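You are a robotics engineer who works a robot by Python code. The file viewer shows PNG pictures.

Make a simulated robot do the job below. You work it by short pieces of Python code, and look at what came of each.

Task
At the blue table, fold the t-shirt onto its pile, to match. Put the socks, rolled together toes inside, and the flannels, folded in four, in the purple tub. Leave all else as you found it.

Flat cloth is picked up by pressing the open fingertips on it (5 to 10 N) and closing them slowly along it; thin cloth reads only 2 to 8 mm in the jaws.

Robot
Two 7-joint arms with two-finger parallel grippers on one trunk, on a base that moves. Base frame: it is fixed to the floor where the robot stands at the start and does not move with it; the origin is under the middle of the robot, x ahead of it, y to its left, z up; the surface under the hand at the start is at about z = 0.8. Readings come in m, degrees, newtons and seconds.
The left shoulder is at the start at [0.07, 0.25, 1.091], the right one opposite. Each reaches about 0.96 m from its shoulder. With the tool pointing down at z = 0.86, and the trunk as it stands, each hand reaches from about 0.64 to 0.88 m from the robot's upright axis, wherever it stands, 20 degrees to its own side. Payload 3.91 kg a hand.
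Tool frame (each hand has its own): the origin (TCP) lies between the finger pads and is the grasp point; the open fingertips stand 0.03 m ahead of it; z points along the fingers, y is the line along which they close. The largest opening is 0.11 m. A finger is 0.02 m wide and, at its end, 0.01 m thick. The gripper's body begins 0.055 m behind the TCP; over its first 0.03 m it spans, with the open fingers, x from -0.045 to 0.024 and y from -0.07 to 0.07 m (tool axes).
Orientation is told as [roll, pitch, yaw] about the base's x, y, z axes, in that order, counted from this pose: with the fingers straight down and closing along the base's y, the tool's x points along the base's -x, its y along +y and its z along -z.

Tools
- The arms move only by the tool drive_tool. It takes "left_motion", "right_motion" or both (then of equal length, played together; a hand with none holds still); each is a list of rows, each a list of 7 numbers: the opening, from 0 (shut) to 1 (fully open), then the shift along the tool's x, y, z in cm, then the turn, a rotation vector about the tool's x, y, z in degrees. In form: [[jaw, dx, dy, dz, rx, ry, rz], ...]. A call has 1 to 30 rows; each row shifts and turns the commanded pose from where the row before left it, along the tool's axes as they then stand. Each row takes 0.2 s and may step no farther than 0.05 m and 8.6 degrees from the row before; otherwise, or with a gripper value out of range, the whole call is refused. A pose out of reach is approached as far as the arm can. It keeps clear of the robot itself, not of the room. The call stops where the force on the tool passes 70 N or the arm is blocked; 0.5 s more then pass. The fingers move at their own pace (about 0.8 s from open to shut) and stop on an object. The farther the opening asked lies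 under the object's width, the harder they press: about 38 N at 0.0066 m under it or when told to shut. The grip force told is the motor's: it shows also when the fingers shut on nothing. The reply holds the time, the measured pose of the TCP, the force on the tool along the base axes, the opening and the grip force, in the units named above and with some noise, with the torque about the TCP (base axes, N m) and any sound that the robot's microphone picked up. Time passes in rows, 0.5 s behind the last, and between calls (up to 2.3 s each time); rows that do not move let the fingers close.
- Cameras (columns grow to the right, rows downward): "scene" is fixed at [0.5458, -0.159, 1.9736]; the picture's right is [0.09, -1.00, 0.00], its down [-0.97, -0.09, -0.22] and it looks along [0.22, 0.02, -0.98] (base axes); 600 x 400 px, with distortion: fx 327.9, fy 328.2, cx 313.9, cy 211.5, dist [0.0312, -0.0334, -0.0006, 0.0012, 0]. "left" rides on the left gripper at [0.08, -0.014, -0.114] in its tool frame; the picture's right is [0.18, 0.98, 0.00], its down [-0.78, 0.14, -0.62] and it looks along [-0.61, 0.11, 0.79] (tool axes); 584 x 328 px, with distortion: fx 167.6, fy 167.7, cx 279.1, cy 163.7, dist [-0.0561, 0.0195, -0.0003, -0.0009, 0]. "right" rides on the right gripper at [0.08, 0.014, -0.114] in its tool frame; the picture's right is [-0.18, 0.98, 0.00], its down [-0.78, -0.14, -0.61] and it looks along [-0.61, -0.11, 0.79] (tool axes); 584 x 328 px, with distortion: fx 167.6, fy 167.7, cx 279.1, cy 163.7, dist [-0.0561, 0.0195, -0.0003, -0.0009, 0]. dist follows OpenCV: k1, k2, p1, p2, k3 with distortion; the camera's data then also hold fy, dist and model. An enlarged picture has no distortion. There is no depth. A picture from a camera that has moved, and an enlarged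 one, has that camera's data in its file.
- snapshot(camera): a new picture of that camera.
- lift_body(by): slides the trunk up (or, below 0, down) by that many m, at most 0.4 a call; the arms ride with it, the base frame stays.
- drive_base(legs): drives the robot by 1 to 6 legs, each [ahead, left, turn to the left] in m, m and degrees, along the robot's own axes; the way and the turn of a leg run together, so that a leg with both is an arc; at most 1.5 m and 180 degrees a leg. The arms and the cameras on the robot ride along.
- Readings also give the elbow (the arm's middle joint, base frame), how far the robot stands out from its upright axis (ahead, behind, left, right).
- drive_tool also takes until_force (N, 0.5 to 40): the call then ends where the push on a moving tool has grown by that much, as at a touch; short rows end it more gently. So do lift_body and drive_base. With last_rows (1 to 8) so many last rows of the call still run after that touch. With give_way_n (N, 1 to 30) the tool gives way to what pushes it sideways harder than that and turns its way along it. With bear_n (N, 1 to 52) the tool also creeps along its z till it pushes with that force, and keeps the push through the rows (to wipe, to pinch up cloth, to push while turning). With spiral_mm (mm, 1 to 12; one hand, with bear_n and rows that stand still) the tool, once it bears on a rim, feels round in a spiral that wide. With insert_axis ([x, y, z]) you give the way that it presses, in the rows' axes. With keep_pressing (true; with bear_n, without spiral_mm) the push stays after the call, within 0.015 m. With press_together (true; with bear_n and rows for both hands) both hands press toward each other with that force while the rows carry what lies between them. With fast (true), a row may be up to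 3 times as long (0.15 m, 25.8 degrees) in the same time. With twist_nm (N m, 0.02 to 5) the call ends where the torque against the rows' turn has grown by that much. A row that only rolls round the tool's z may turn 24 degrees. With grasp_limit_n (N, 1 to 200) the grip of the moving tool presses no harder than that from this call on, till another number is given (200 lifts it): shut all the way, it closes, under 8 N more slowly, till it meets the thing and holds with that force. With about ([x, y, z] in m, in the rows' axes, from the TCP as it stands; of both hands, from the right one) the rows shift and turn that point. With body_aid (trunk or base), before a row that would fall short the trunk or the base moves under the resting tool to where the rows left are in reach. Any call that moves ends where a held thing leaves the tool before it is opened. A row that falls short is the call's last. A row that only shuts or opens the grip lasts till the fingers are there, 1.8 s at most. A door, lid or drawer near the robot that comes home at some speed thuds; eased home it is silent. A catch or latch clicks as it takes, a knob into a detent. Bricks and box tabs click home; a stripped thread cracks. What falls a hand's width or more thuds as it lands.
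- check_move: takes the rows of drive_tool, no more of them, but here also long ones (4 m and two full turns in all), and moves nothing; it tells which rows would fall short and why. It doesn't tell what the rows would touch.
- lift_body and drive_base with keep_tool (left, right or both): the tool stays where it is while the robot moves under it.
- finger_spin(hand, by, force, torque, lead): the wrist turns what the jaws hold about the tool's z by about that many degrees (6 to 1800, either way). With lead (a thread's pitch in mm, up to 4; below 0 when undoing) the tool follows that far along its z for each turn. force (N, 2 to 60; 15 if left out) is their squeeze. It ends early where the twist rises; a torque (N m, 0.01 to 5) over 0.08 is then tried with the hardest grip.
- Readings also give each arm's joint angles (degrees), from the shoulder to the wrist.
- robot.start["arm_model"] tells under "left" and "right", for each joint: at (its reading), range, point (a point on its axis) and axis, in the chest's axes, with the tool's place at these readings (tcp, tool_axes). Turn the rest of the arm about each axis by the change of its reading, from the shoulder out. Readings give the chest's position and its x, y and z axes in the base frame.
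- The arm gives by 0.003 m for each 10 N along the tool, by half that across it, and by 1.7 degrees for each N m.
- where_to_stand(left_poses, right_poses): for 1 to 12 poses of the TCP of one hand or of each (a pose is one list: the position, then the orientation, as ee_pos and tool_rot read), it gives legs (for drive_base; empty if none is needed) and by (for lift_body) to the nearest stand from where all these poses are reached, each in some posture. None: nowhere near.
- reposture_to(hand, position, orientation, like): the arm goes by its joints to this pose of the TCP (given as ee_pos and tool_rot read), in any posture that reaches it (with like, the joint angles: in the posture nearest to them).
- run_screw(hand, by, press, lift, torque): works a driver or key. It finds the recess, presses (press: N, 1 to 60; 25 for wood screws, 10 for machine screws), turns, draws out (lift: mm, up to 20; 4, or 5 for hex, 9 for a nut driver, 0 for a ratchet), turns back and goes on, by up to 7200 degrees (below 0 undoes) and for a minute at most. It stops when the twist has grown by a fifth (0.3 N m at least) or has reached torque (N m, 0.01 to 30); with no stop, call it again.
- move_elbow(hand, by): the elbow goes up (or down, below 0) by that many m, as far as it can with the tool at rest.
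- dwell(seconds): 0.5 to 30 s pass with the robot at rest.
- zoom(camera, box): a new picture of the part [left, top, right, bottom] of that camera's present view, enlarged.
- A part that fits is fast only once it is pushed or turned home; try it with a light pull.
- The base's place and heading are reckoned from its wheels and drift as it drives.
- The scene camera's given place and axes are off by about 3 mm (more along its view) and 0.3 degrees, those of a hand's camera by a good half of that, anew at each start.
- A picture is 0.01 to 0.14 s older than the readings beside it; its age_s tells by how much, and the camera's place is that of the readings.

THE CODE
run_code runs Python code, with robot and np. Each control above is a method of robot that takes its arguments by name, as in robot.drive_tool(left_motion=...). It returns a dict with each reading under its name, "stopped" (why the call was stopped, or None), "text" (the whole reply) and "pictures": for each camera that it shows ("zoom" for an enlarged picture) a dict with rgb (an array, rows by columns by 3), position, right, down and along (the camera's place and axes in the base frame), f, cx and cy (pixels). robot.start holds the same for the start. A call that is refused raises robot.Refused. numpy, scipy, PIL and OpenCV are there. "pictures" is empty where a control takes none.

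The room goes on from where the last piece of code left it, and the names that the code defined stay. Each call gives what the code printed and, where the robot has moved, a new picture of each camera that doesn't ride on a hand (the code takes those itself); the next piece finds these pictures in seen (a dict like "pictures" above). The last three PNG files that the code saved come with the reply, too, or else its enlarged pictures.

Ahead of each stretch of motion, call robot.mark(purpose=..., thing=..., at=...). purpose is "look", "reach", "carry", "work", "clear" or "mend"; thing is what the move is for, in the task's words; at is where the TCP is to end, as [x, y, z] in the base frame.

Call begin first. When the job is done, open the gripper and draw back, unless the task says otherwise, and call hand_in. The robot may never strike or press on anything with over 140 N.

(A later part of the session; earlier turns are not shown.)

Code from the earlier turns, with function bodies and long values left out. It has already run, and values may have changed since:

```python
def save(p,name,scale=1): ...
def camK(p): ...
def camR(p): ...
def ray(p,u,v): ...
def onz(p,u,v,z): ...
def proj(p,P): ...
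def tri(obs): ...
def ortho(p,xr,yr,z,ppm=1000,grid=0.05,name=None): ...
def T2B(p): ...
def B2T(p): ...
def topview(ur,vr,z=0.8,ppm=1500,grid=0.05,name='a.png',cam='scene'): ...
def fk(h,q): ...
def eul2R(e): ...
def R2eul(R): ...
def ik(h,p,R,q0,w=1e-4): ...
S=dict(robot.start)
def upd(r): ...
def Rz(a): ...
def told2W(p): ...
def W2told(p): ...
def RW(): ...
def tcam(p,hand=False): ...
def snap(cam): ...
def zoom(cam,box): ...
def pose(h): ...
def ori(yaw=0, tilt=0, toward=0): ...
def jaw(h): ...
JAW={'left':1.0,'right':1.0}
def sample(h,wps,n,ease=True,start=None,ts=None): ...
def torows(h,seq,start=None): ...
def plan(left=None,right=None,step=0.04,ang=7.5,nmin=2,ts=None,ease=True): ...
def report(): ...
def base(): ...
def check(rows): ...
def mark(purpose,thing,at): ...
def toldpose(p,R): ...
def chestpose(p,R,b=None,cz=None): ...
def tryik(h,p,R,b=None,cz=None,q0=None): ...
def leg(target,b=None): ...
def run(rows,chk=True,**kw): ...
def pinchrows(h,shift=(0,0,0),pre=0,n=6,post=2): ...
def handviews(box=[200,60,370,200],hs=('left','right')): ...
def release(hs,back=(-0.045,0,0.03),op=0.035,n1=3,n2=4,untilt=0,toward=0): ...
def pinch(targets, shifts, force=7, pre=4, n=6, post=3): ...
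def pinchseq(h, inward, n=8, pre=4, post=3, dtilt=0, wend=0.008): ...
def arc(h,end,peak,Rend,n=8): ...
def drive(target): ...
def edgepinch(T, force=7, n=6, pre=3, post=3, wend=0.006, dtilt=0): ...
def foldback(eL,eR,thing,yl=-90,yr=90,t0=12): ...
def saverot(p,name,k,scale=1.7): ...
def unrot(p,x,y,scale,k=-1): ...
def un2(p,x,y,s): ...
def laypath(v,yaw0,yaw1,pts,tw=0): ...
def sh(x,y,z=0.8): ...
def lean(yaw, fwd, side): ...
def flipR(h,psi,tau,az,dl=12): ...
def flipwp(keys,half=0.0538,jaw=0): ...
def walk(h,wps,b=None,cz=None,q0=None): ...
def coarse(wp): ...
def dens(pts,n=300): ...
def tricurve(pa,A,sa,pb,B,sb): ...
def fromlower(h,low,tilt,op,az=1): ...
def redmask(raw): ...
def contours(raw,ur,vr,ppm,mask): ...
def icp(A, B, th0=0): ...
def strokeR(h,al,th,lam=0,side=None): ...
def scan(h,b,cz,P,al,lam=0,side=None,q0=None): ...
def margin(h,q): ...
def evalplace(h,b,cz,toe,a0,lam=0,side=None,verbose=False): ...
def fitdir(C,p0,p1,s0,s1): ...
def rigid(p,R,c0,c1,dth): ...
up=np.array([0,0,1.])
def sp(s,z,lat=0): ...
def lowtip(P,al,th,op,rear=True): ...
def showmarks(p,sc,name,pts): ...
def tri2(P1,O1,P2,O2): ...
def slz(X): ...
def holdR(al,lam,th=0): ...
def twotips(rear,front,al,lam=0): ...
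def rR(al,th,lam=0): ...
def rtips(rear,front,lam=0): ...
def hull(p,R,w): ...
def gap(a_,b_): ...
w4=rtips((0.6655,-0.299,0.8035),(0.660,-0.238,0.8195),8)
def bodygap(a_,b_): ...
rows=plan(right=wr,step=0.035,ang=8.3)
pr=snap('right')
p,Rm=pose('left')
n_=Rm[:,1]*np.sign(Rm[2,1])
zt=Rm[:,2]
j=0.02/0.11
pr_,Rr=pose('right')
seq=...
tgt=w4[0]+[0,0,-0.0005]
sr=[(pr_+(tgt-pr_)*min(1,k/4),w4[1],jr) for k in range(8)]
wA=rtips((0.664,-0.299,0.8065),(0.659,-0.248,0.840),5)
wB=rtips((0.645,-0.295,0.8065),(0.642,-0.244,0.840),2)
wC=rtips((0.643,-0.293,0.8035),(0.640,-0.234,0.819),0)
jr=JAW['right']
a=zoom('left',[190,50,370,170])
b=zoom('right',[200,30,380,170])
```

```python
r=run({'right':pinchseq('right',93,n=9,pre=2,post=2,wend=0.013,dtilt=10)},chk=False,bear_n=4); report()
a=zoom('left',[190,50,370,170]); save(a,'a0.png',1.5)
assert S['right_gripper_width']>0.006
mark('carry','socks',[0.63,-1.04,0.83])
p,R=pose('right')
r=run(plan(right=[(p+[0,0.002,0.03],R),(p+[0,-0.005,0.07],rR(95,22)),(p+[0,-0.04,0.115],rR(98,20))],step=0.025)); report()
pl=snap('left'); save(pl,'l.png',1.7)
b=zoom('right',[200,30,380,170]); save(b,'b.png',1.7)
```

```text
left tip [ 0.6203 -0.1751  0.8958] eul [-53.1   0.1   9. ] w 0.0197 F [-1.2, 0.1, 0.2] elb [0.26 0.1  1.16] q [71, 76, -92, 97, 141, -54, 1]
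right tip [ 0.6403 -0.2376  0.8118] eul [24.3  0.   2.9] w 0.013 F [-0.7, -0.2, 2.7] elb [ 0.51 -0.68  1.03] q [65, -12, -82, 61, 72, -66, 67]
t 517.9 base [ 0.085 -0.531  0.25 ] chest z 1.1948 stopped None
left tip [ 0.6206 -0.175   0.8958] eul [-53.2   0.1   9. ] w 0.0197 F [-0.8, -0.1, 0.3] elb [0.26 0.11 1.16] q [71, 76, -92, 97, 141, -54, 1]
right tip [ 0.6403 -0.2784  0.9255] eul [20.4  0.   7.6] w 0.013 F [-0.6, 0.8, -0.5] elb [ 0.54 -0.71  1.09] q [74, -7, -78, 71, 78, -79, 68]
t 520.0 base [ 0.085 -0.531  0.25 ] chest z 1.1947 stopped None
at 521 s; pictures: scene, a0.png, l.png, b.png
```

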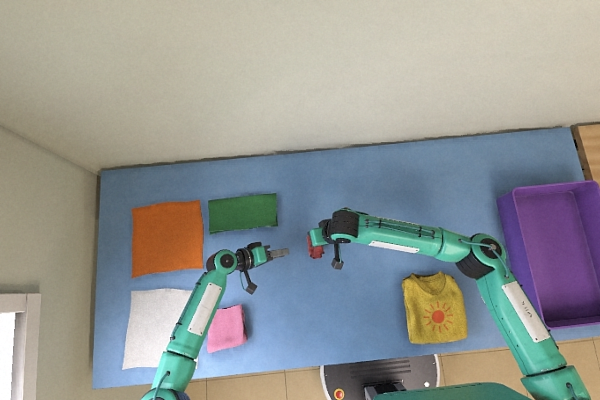

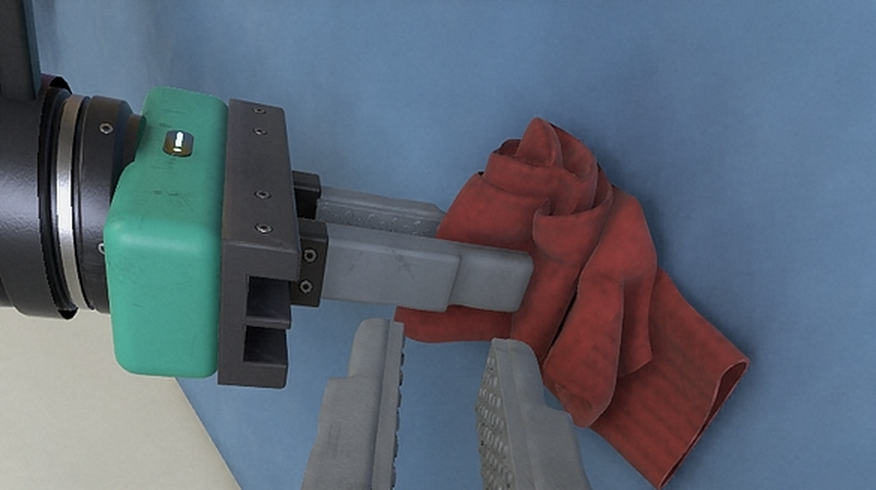

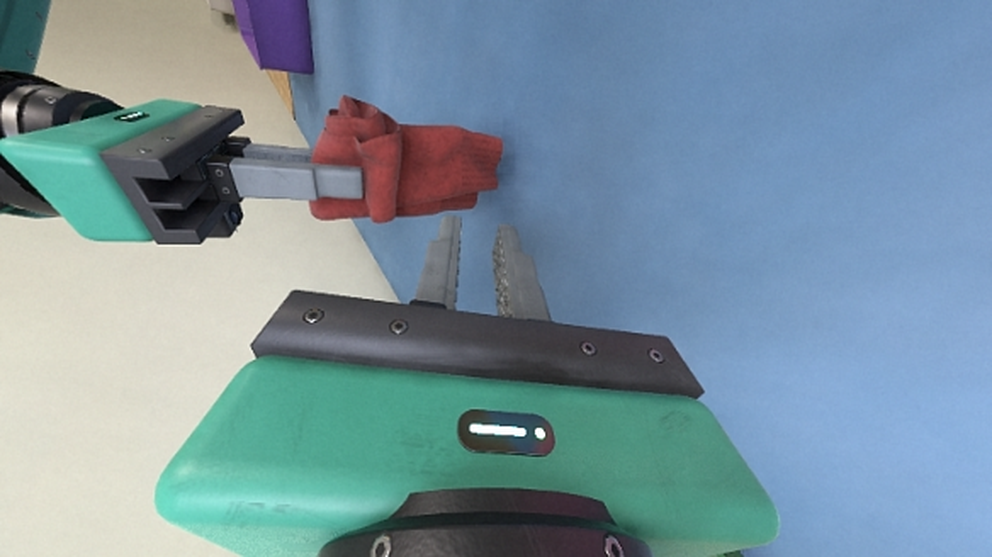

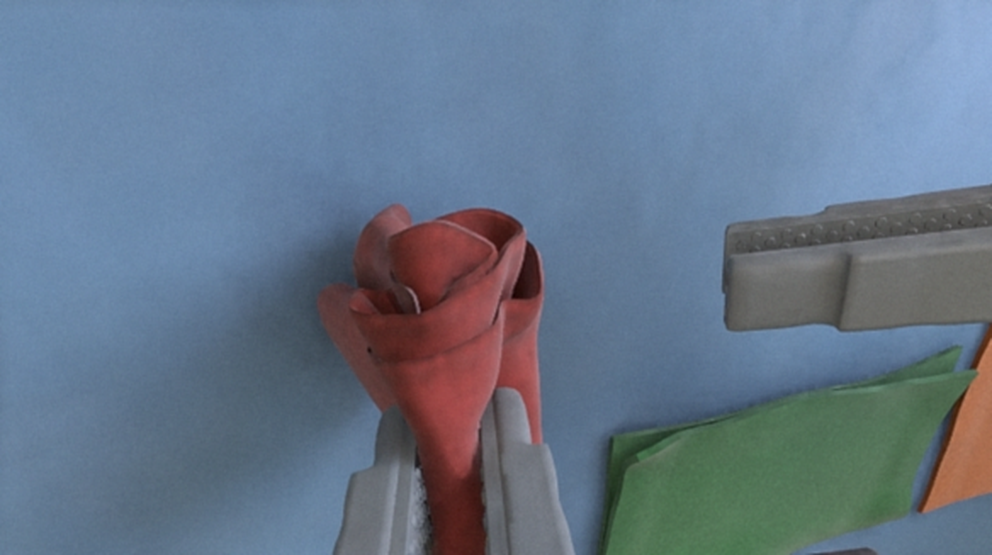

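```python
a=zoom('left',[170,40,320,150]); save(a,'a.png',1.7)
pR_,RR_=pose('right')
showmarks(a,1.7,'a.png',[('%d'%(k*1000),pR_+np.array([0,dv_,-k])) for k in(0,0.04,0.08,0.10,0.12) for dv_ in(0,)])
showmarks(b,1.7,'b.png',[('%d,%d'%(k*1000,dv_*1000),pR_+np.array([-0.03,dv_,-k])) for k in(0.09,) for dv_ in(-0.02,0,0.02,0.04)])
```

```text
at 524 s; pictures: a.png, b.png
```

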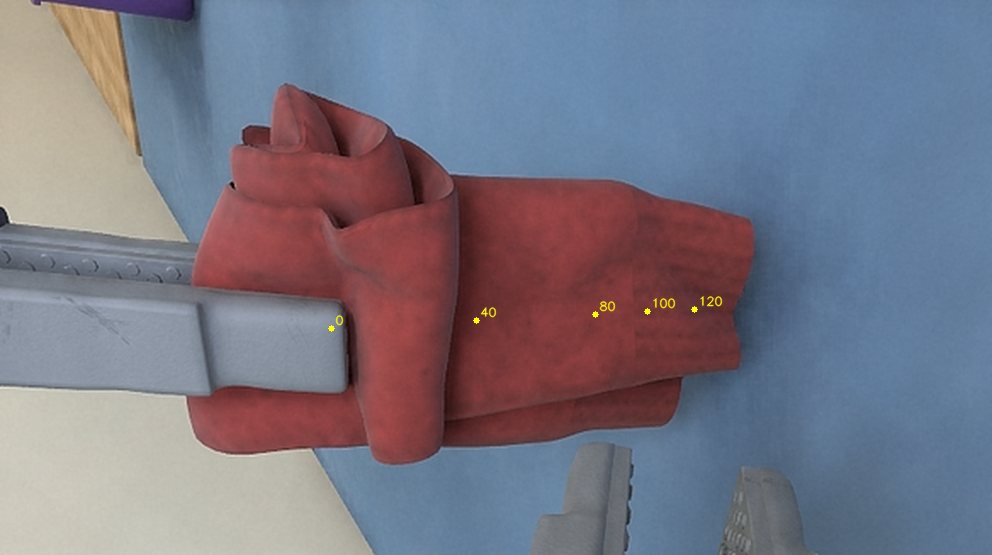

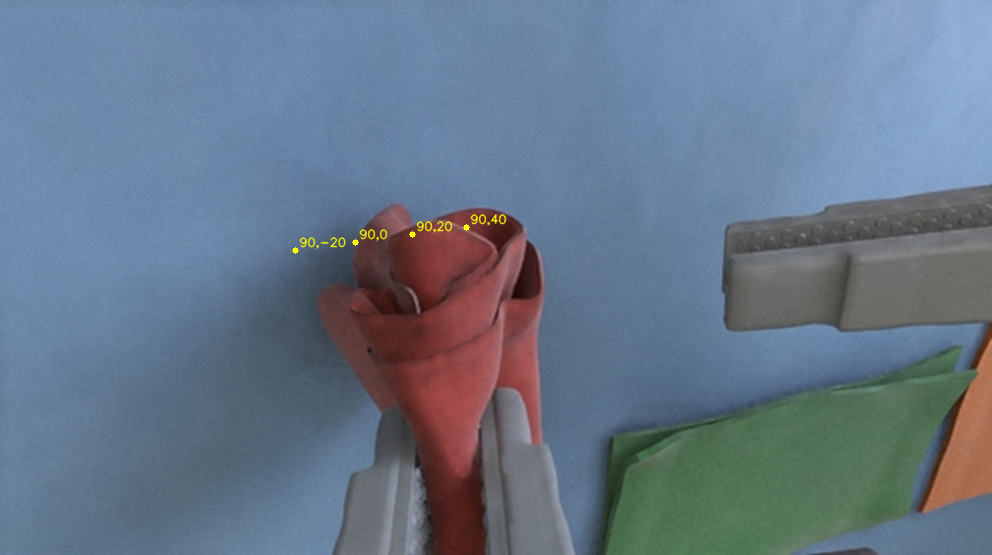

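```python
vt=-1.025
wr=[(np.array([0.65,-0.42,1.02]),rR(112,16)),(np.array([0.64,-0.75,1.075]),rR(145,12)),(np.array([0.605,-0.99,1.06]),rR(174,10)),(np.array([0.597,vt,0.99]),rR(180,10)),(np.array([0.598,vt,0.94]),rR(180,10))]
rows=plan(right=wr,step=0.045,ang=8); print(len(rows['right']))
r=run(rows); report()
b=zoom('right',[190,20,390,170]); save(b,'b.png',1.7)
z=zoom('scene',[500,190,600,290]); save(z,'z.png',1.4)
```

```text
27
left tip [ 0.6207 -0.1764  0.8959] eul [-53.1   0.1   9. ] w 0.0197 F [-0.8, -0.2, 0.7] elb [0.26 0.11 1.16] q [72, 76, -93, 96, 141, -54, 1]
right tip [ 0.5995 -1.0268  0.94  ] eul [ 9.9  0.1 89.9] w 0.0119 F [0.0, 0.1, 0.0] elb [ 0.29 -1.16  1.18] q [81, 74, -84, 97, 91, -96, -66]
t 531.2 base [ 0.085 -0.531  0.25 ] chest z 1.1951 stopped None
at 533 s; pictures: scene, b.png, z.png
```

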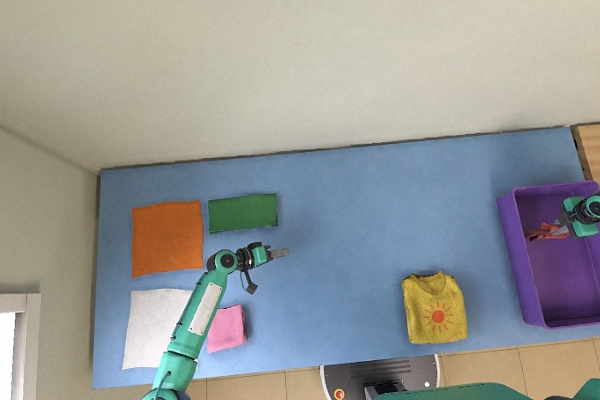

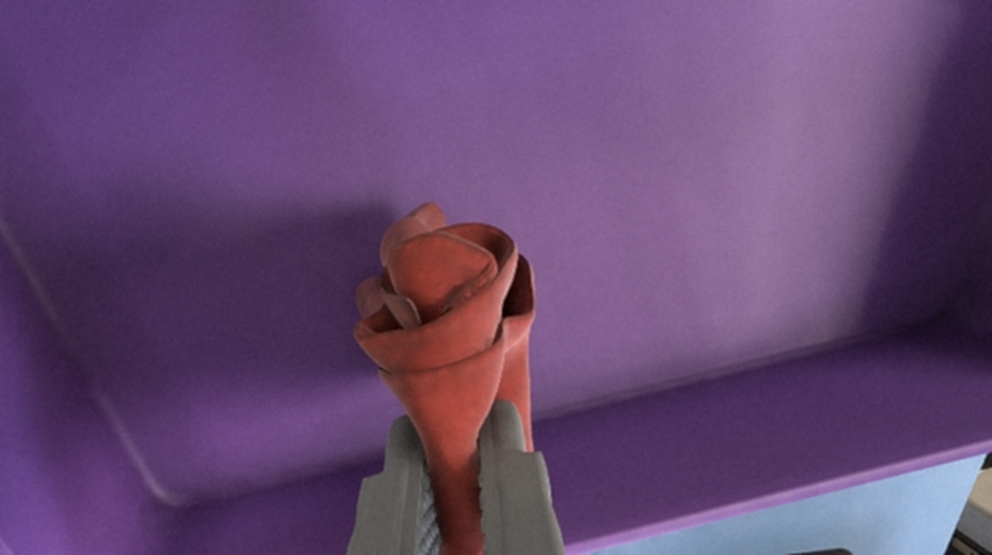

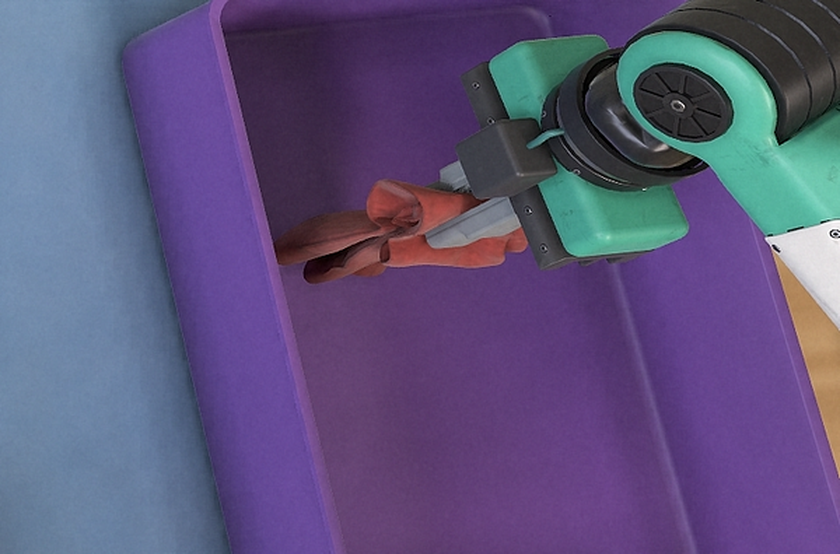

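```python
wr=[(np.array([0.603,vt,0.924]),rR(180,12)),(np.array([0.640,vt,0.888]),rR(180,10)),(np.array([0.668,vt,0.862]),rR(180,-2)),(np.array([0.670,vt,0.853]),rR(180,-10))]
for w in wr: H=hull(w[0],w[1],0.012); print(H[H[:,2]<0.92][:,0].max() if (H[:,2]<0.92).any() else None,end=' ')
rows=plan(right=wr,step=0.015,ang=6)
r=run(rows); report()
b=zoom('right',[190,20,390,170]); save(b,'b.png',1.7)
z=zoom('scene',[505,195,585,265]); save(z,'z.png',1.4)
```

```text
None 0.6699301325127193 0.6912873899144083 0.6901624225189544 left tip [ 0.6207 -0.1762  0.8958] eul [-53.1   0.1   9. ] w 0.0197 F [-1.0, -0.4, 0.5] elb [0.26 0.11 1.16] q [72, 76, -93, 96, 141, -54, 1]
right tip [ 0.6706 -1.0223  0.8537] eul [-10.3   0.   90.4] w 0.0113 F [-0.2, 0.4, -0.3] elb [ 0.29 -1.15  1.15] q [71, 73, -85, 96, 78, -68, -65]
t 536.8 base [ 0.085 -0.531  0.25 ] chest z 1.196 stopped None
at 537 s; pictures: scene, b.png, z.png
```

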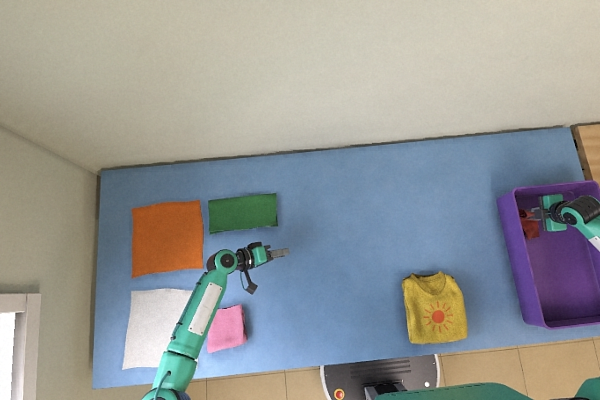

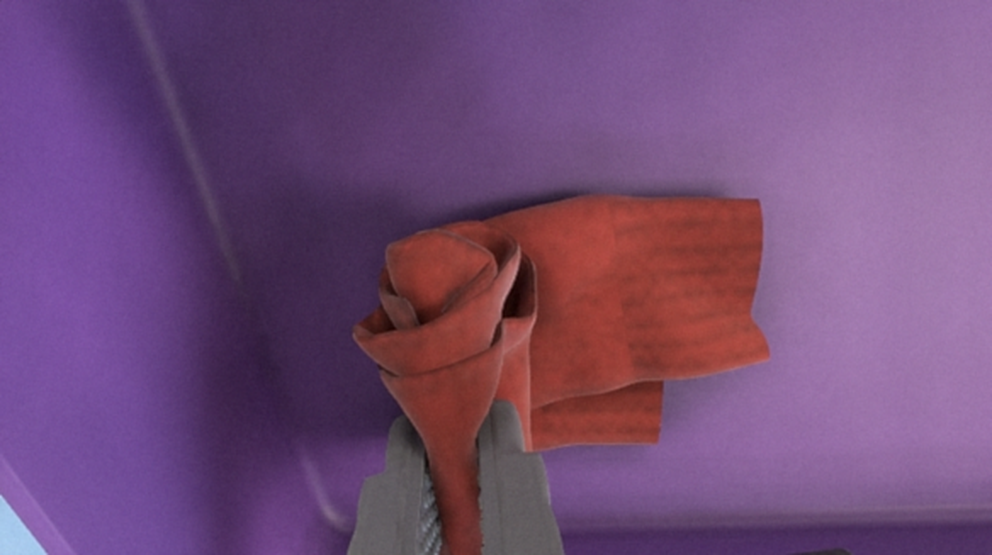

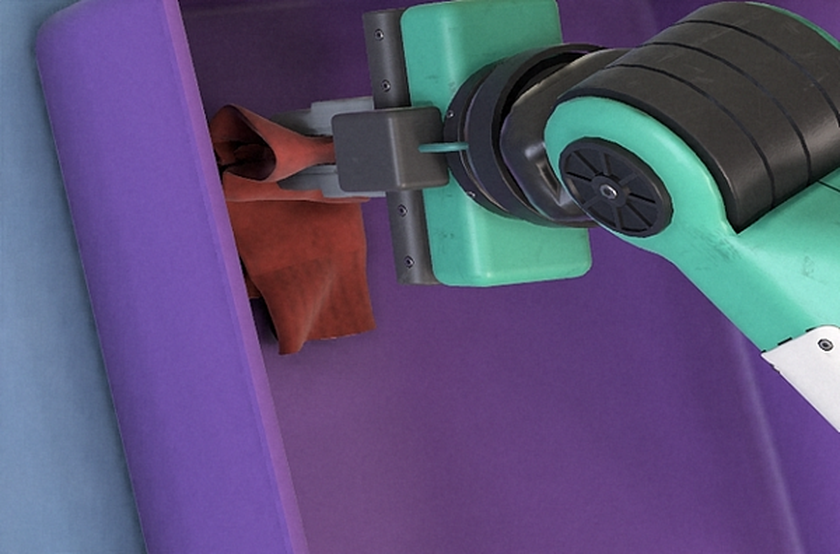

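```python
mark('work','socks',[0.625,vt,0.835])
wr=[(np.array([0.666,vt,0.847]),rR(180,-20)),(np.array([0.648,vt,0.845]),rR(180,-38)),(np.array([0.626,vt,0.836]),rR(180,-53))]
H=hull(wr[-1][0],wr[-1][1],0.012); m=H[:,2]<0.925; print(H[m].min(0),H[m].max(0))
rows=plan(right=wr,step=0.015,ang=7)
r=run(rows); report()
b=zoom('right',[190,20,390,170]); save(b,'b.png',1.7)
z=zoom('scene',[505,195,585,265]); save(z,'z.png',1.4)
```

```text
[ 0.44007859 -1.125       0.82322183] [ 0.63562904 -0.98        0.92484301]
left tip [ 0.6208 -0.1762  0.8958] eul [-53.1   0.1   9. ] w 0.0197 F [-0.6, -0.5, 0.4] elb [0.26 0.1  1.16] q [72, 76, -93, 96, 141, -54, 1]
right tip [ 0.6264 -1.025   0.8363] eul [-52.7  -0.1  90. ] w 0.0107 F [-0.8, 0.4, 0.0] elb [ 0.18 -1.18  1.18] q [50, 89, -88, 116, -2, -27, 2]
t 539.0 base [ 0.085 -0.531  0.25 ] chest z 1.196 stopped None
at 539 s; pictures: scene, b.png, z.png
```

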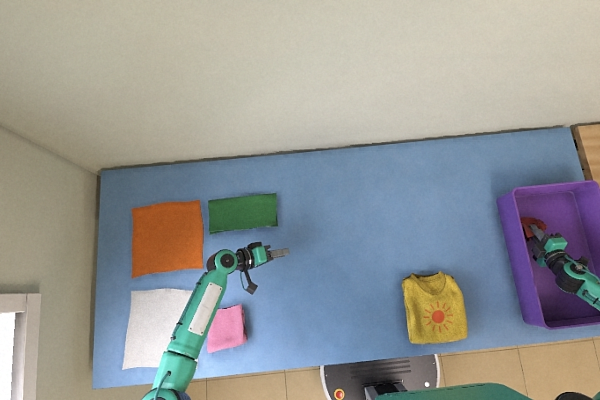

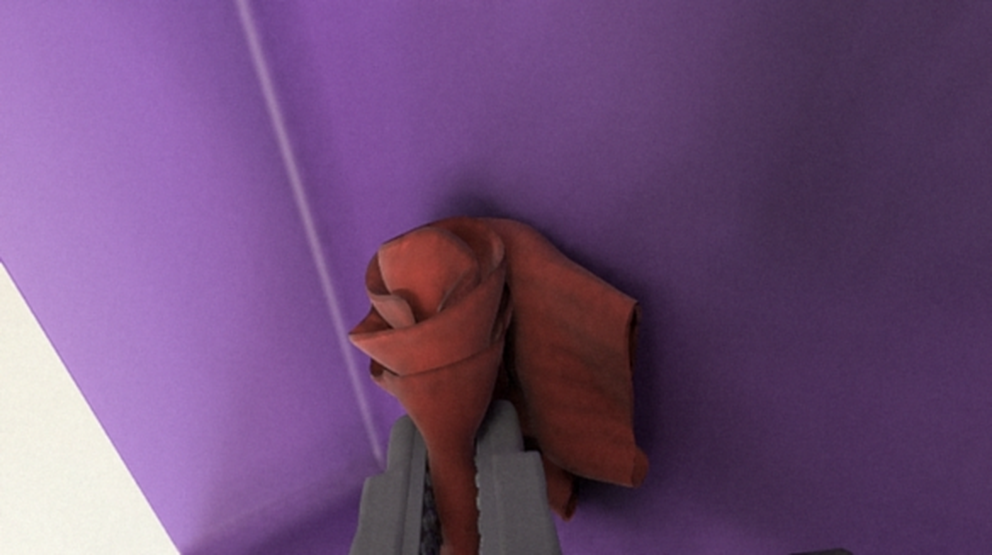

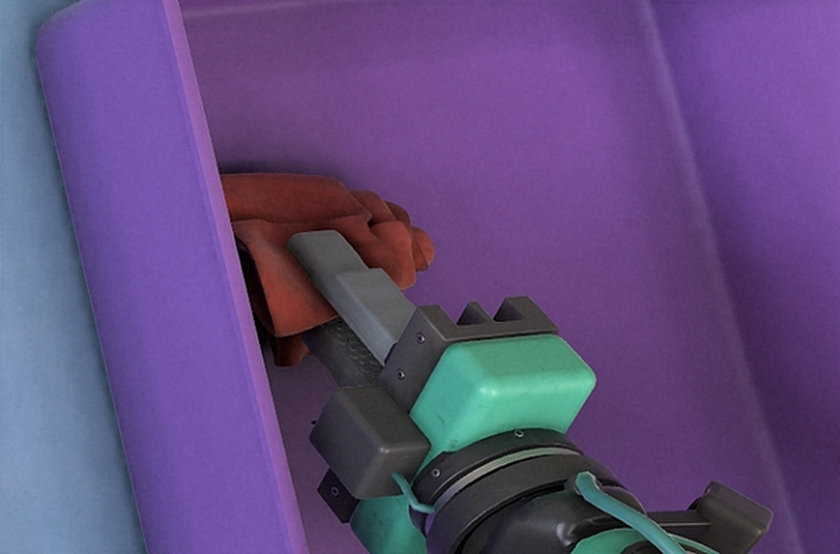

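```python
mark('clear','socks',[0.57,vt,0.90])
p,Rm=pose('right'); n_=Rm[:,1]*np.sign(Rm[2,1]); zt=Rm[:,2]; j=0.027/0.11; du=np.array([-1.,0,0])
p=p+du*0.004-up*0.002
seq=[(p,Rm,0),(p+n_*0.003,Rm,j),(p+n_*0.005,Rm,j),(p+n_*0.005-zt*0.006+du*0.002,Rm,j),(p+n_*0.004-zt*0.016+du*0.004,Rm,j),(p+n_*0.003-zt*0.028+du*0.006,Rm,j),(p+n_*0.003-zt*0.042+du*0.006,Rm,j),(p+n_*0.01-zt*0.056+du*0.004,rR(180,-48),j),(p+n_*0.02-zt*0.07,rR(180,-41),j)]
r=run({'right':torows('right',seq)}); report()
b=zoom('right',[190,20,390,170]); save(b,'b.png',1.7)
z=zoom('scene',[505,195,585,265]); save(z,'z.png',1.4)
```

```text
left tip [ 0.6206 -0.1763  0.8959] eul [-53.1   0.1   9. ] w 0.0197 F [-0.7, -0.2, 0.1] elb [0.26 0.1  1.16] q [72, 76, -93, 96, 141, -54, 1]
right tip [ 0.5789 -1.0255  0.8931] eul [-41.    0.   89.7] w 0.0267 F [-0.5, 0.7, -0.4] elb [ 0.14 -1.18  1.22] q [50, 98, -78, 125, 41, -34, -33]
t 541.7 base [ 0.085 -0.531  0.25 ] chest z 1.1945 stopped None
at 542 s; pictures: scene, b.png, z.png
```

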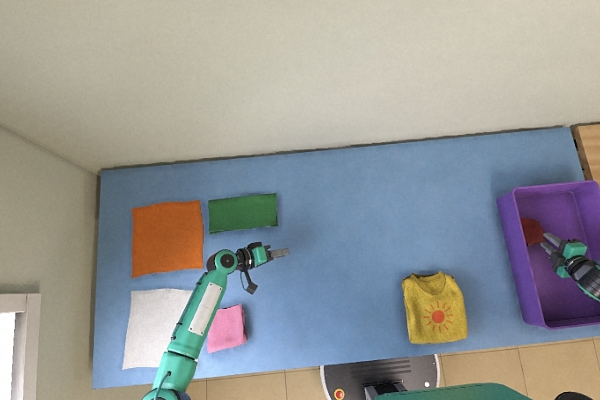

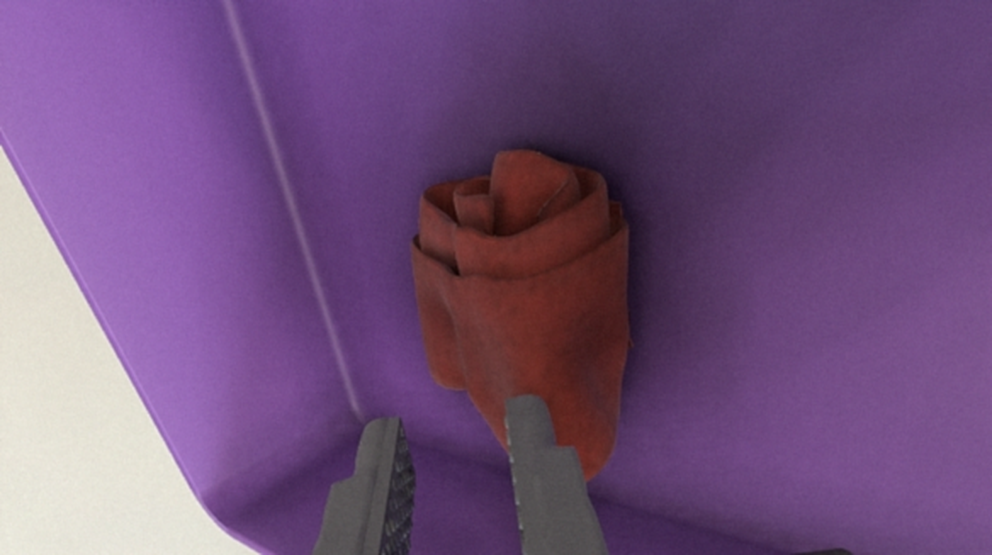

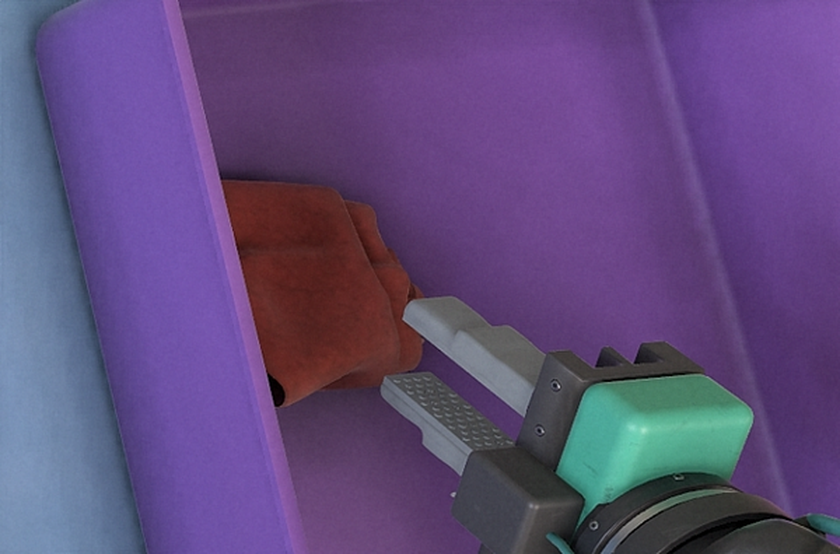

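```python
b=zoom('right',[262,50,328,105]); save(b,'b.png',1.6)
pr=snap('right'); o=ortho(pr,(0.54,0.72),(-1.12,-0.94),0.82,4000,0.02,'or.png')
q,raw=topview((0.22,0.92),(-0.25,0.47),z=0.805,ppm=1400,grid=0.05,name='top.png')
```

```text
at 542 s; pictures: b.png, or.png, top.png
```

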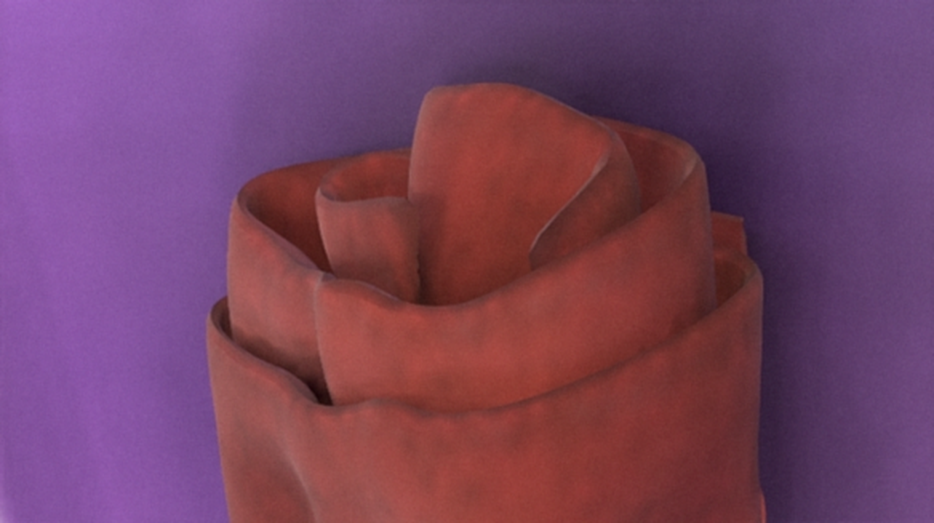

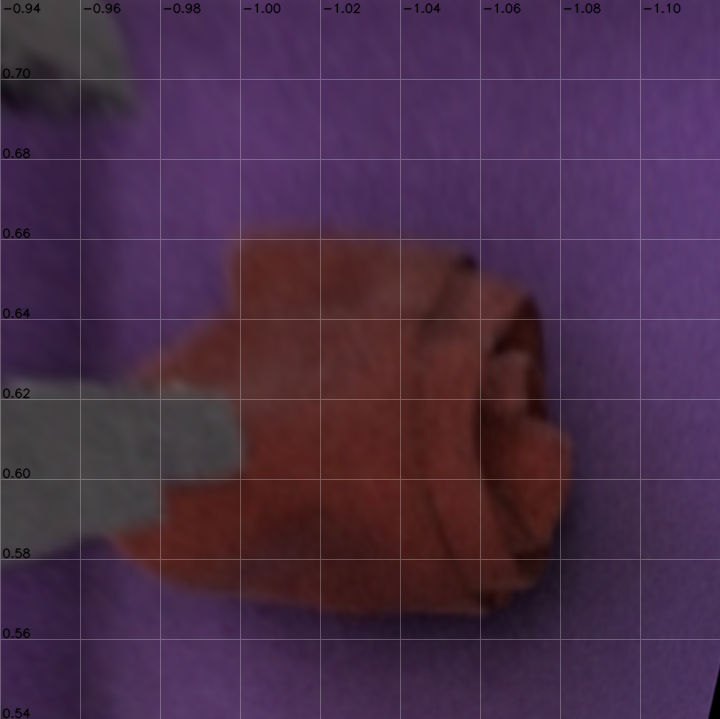

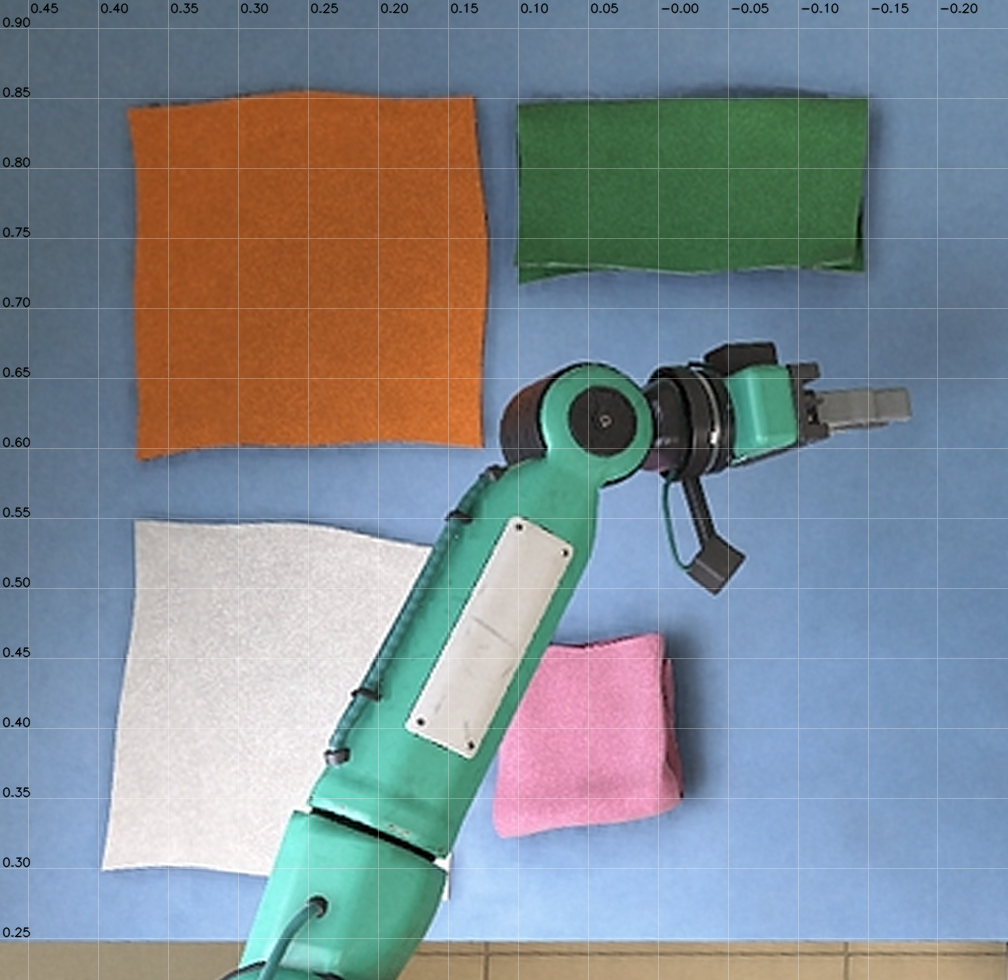

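```python
mark('reach','flannels',[0.789,-0.08,0.808])
j=0.07/0.11
wl=[(np.array([0.68,-0.14,0.895]),ori(6,30,-80),0.35),(np.array([0.775,-0.088,0.85]),ori(0,5,0),j),(np.array([0.789,-0.08,0.814]),ori(0,3,0),j)]
wr=[(np.array([0.58,-1.02,0.97]),rR(170,-25),0.3),(np.array([0.62,-0.88,1.0]),rR(130,-5),0.5),(np.array([0.66,-0.70,0.96]),ori(0,0,0),0.072/0.11)]
rows=plan(left=wl,right=wr,step=0.04,ang=8.3); print(len(rows['left']))
r=run(rows); report()
pl=snap('left'); o=ortho(pl,(0.68,0.90),(-0.20,0.14),0.807,2500,0.02,'ol.png')
```

```text
16
left tip [ 0.7886 -0.0799  0.8147] eul [ 0.1 -3.2 -0.2] w 0.0696 F [0.1, 0.2, -0.5] elb [0.43 0.01 1.16] q [83, 48, -103, 65, 92, -68, 18]
right tip [ 0.6581 -0.6996  0.9598] eul [ 0.  -0.1  0.3] w 0.0716 F [0.1, 0.2, 0.0] elb [ 0.47 -1.01  1.11] q [72, 39, -69, 105, 79, -102, 62]
t 545.8 base [ 0.085 -0.531  0.25 ] chest z 1.1951 stopped None
at 546 s; pictures: scene, ol.png
```

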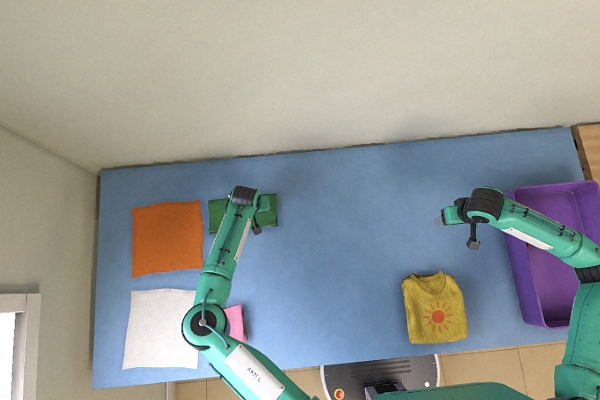

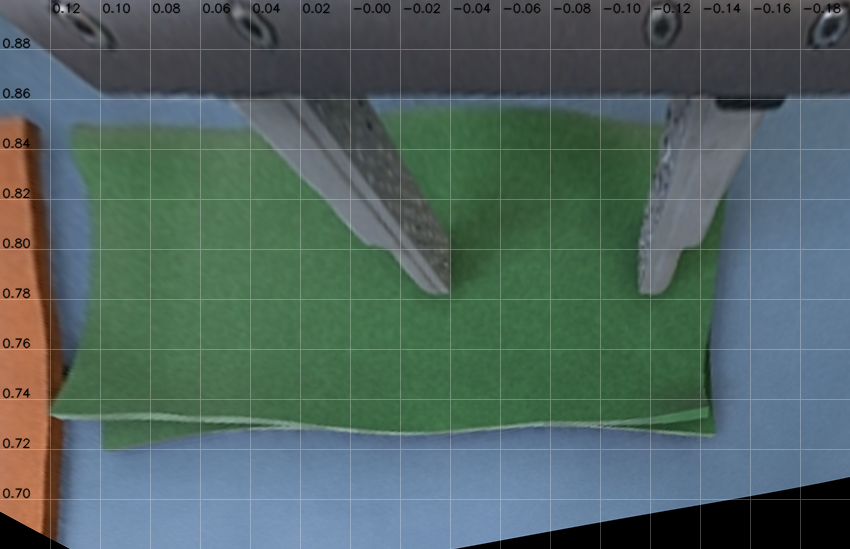

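```python
def slide(h,wps,force=4,pre=4,step=0.03):
    rows=plan(**{h:wps},step=step); t=check(rows)
    if 'every row is in reach' not in t: raise RuntimeError(t)
    return run({h:[[JAW[h],0,0,0,0,0,0]]*pre+rows[h]},chk=False,bear_n=force)
mark('carry','flannels',[0.67,-0.395,0.806])
zz=pose('left')[0][2]
r=slide('left',[(np.array([0.67,-0.395,zz]),)],pre=5); report()
pl=snap('left'); o=ortho(pl,(0.56,0.78),(-0.52,-0.18),0.807,2500,0.02,'ol.png')
```

```text
left tip [ 0.6728 -0.3949  0.8056] eul [-0.  -3.3 -0.1] w 0.0696 F [0.4, 2.3, 5.3] elb [ 0.49 -0.08  1.13] q [79, 32, -101, 96, 76, -74, 66]
right tip [ 0.6582 -0.6998  0.96  ] eul [ 0.1 -0.1  0.4] w 0.0716 F [0.2, 0.3, -0.1] elb [ 0.47 -1.01  1.11] q [72, 39, -69, 105, 79, -102, 62]
t 550.2 base [ 0.085 -0.531  0.25 ] chest z 1.1948 stopped None
at 550 s; pictures: scene, ol.png
```

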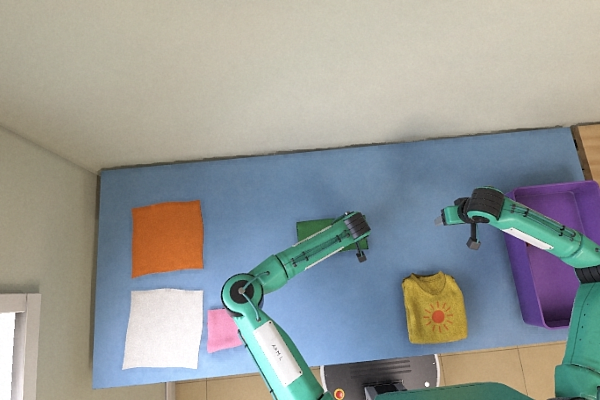

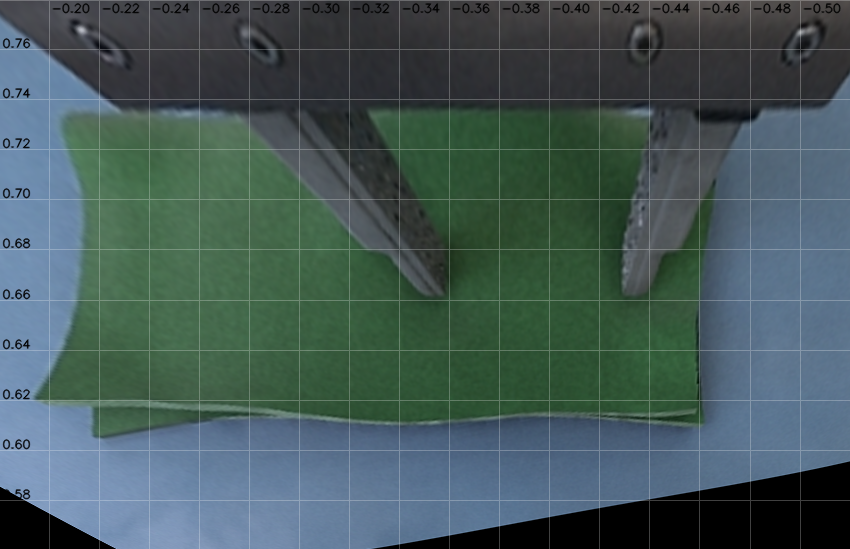

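```python
mark('reach','flannels',[0.672,-0.329,0.811])
jr=0.072/0.11
wl=[(np.array([0.668,-0.385,0.85]),),(np.array([0.56,-0.17,0.90]),ori(0,0,0),0.5),(np.array([0.42,0.02,0.885]),ori(0,0,0),0.5),(np.array([0.40,0.035,0.86]),ori(0,0,0),0.5)]
wr=[(np.array([0.66,-0.69,0.955]),),(np.array([0.665,-0.55,0.92]),),(np.array([0.67,-0.37,0.87]),),(np.array([0.672,-0.329,0.84]),ori(0,0,0),jr)]
ts=[0.15,0.5,0.85,1]
rows=plan(left=wl,right=wr,step=0.045,ts=ts); n=len(rows['left'])
sl=sample('left',wl,n,ts=ts);sr=sample('right',wr,n,ts=ts); print(n,min(np.linalg.norm(x[0]-y[0]) for x,y in zip(sl,sr)))
r=run(rows); report()
pr=snap('right'); o=ortho(pr,(0.56,0.78),(-0.52,-0.18),0.807,2500,0.02,'or.png')
pl=snap('left'); o=ortho(pl,(0.28,0.52),(-0.08,0.18),0.815,2500,0.02,'ol.png')
```

```text
25 0.32156174617368866
left tip [0.3988 0.0353 0.8586] eul [0.2 0.1 0.2] w 0.0548 F [0.3, 0.3, -0.1] elb [0.05 0.11 1.2 ] q [83, 106, -104, 122, 80, -72, 16]
right tip [ 0.674  -0.3289  0.8398] eul [-0.   0.1 -0.2] w 0.0716 F [0.1, 0.2, -0.1] elb [ 0.52 -0.67  1.07] q [70, -12, -80, 57, 66, -90, 69]
t 556.4 base [ 0.085 -0.531  0.25 ] chest z 1.1948 stopped None
at 556 s; pictures: scene, or.png, ol.png
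```

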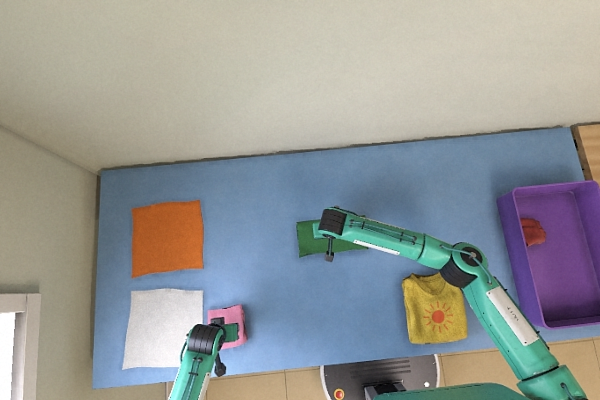

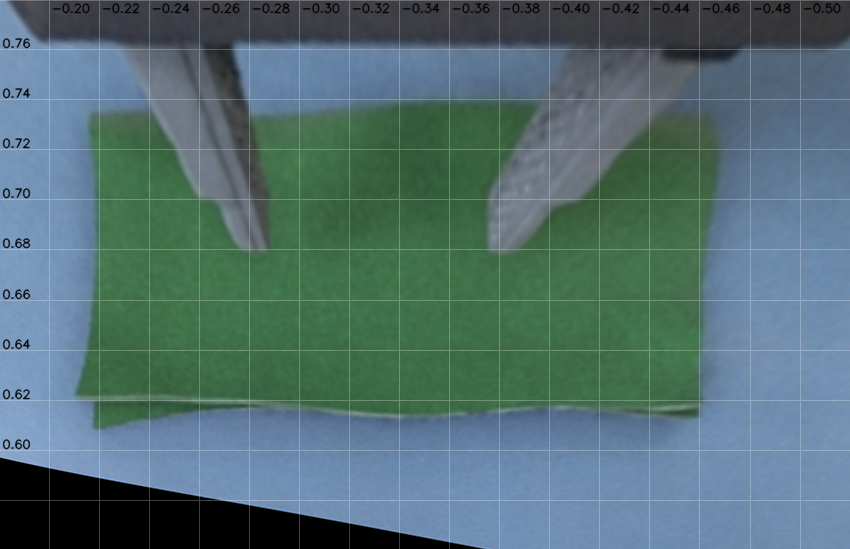

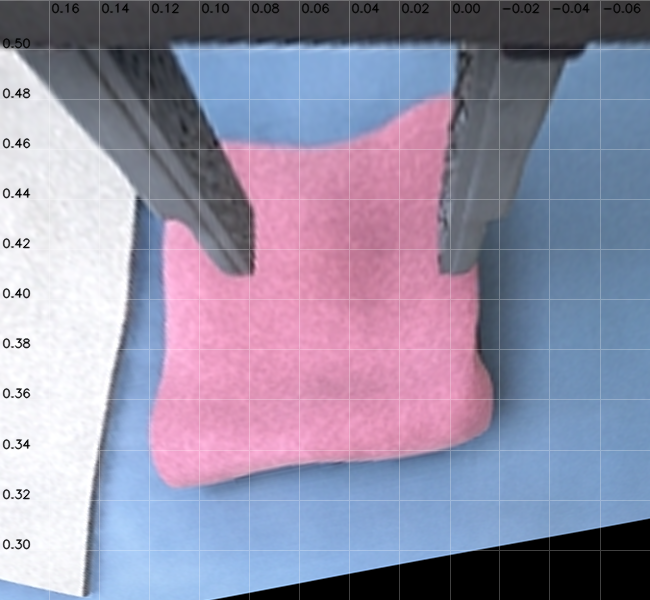

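```python
r=pinch({'right':np.array([0.675,-0.331,0.811])},{'right':(0,0,0)},force=7,pre=3,n=9,post=2); report()
b=zoom('right',[190,20,390,170]); save(b,'b0.png',1.5)
assert S['right_gripper_width']>0.006
mark('carry','flannels',[0.59,-1.16,0.83])
p,R=pose('right')
r=run(plan(right=[(p+[0,0,0.05],R),(p+[0,-0.03,0.125],R)],step=0.03)); report()
b=zoom('right',[190,20,390,170]); save(b,'b.png',1.5)
pl=snap('left'); x=proj(pl,np.array([pose('right')[0]-[0,0,0.04]]))[0]; print(x); save(pl,'l.png',1.6)
```

```text
left tip [0.3985 0.035  0.8589] eul [0.2 0.1 0.2] w 0.0548 F [0.2, 0.3, 0.1] elb [0.06 0.11 1.2 ] q [83, 106, -104, 122, 80, -72, 16]
right tip [ 0.6746 -0.3303  0.8069] eul [-0.2  0.   0. ] w 0.0096 F [-0.1, -0.4, 6.9] elb [ 0.51 -0.67  1.05] q [67, -13, -82, 55, 64, -88, 67]
t 561.8 base [ 0.085 -0.531  0.25 ] chest z 1.195 stopped None
left tip [0.3988 0.0352 0.8586] eul [0.2 0.1 0.2] w 0.0548 F [0.2, 0.1, 0.0] elb [0.05 0.11 1.2 ] q [83, 106, -104, 122, 80, -72, 16]
right tip [ 0.6748 -0.3612  0.9271] eul [-0.2  0.1  0. ] w 0.0093 F [-0.4, 0.4, -0.5] elb [ 0.54 -0.7   1.1 ] q [75, -7, -75, 67, 70, -99, 72]
t 564.0 base [ 0.085 -0.531  0.25 ] chest z 1.1938 stopped None
[ -6.80549544 261.71188856]
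at 565 s; pictures: scene, b0.png, b.png, l.png
```

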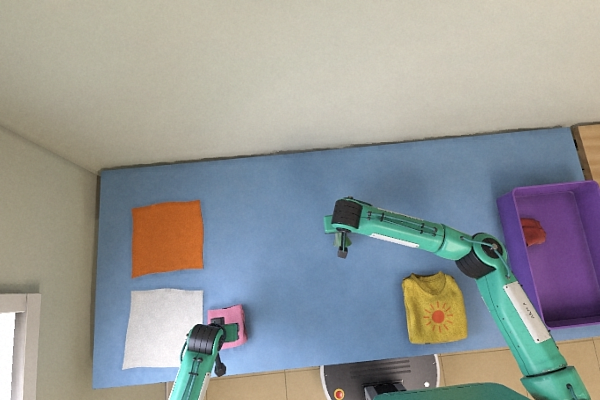

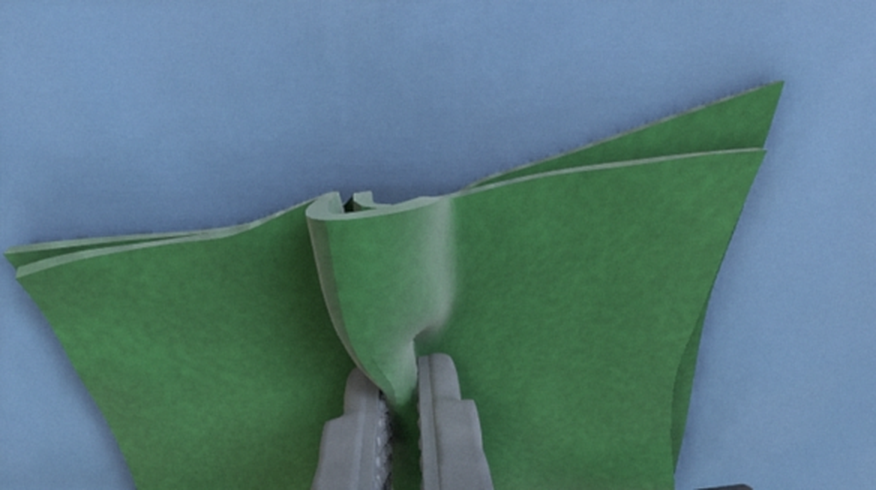

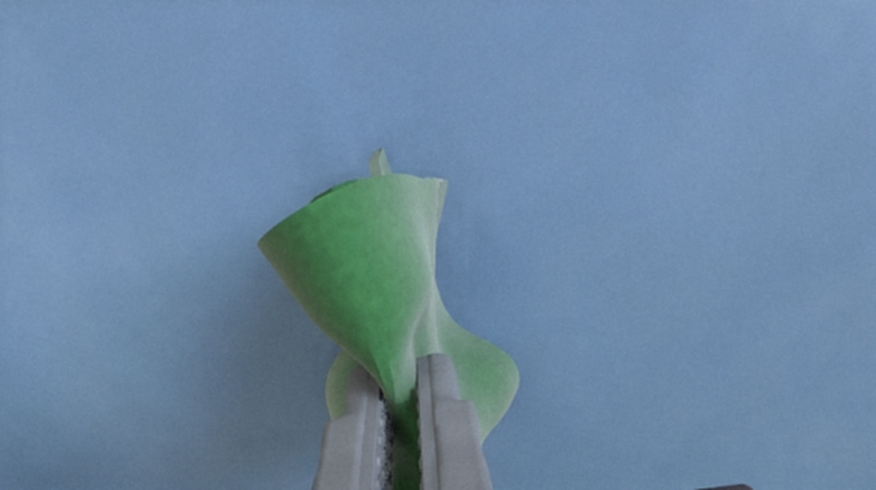

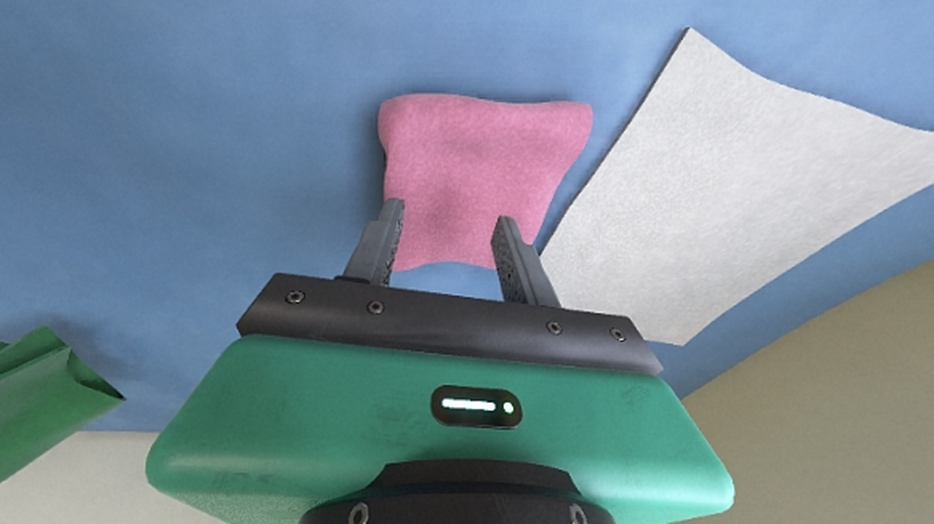

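```python
a=zoom('left',[0,180,110,310]); save(a,'a.png',1.5)
pR_=pose('right')[0]
showmarks(a,1.5,'a.png',[('%d,%d'%(k*1000,du*1000),pR_+np.array([du,0,-k])) for k in(0.06,0.09,0.12) for du in(-0.06,0,0.06)])
z=zoom('scene',[305,195,375,275]); save(z,'z.png',1.4)
```

```text
at 566 s; pictures: a.png, z.png
```

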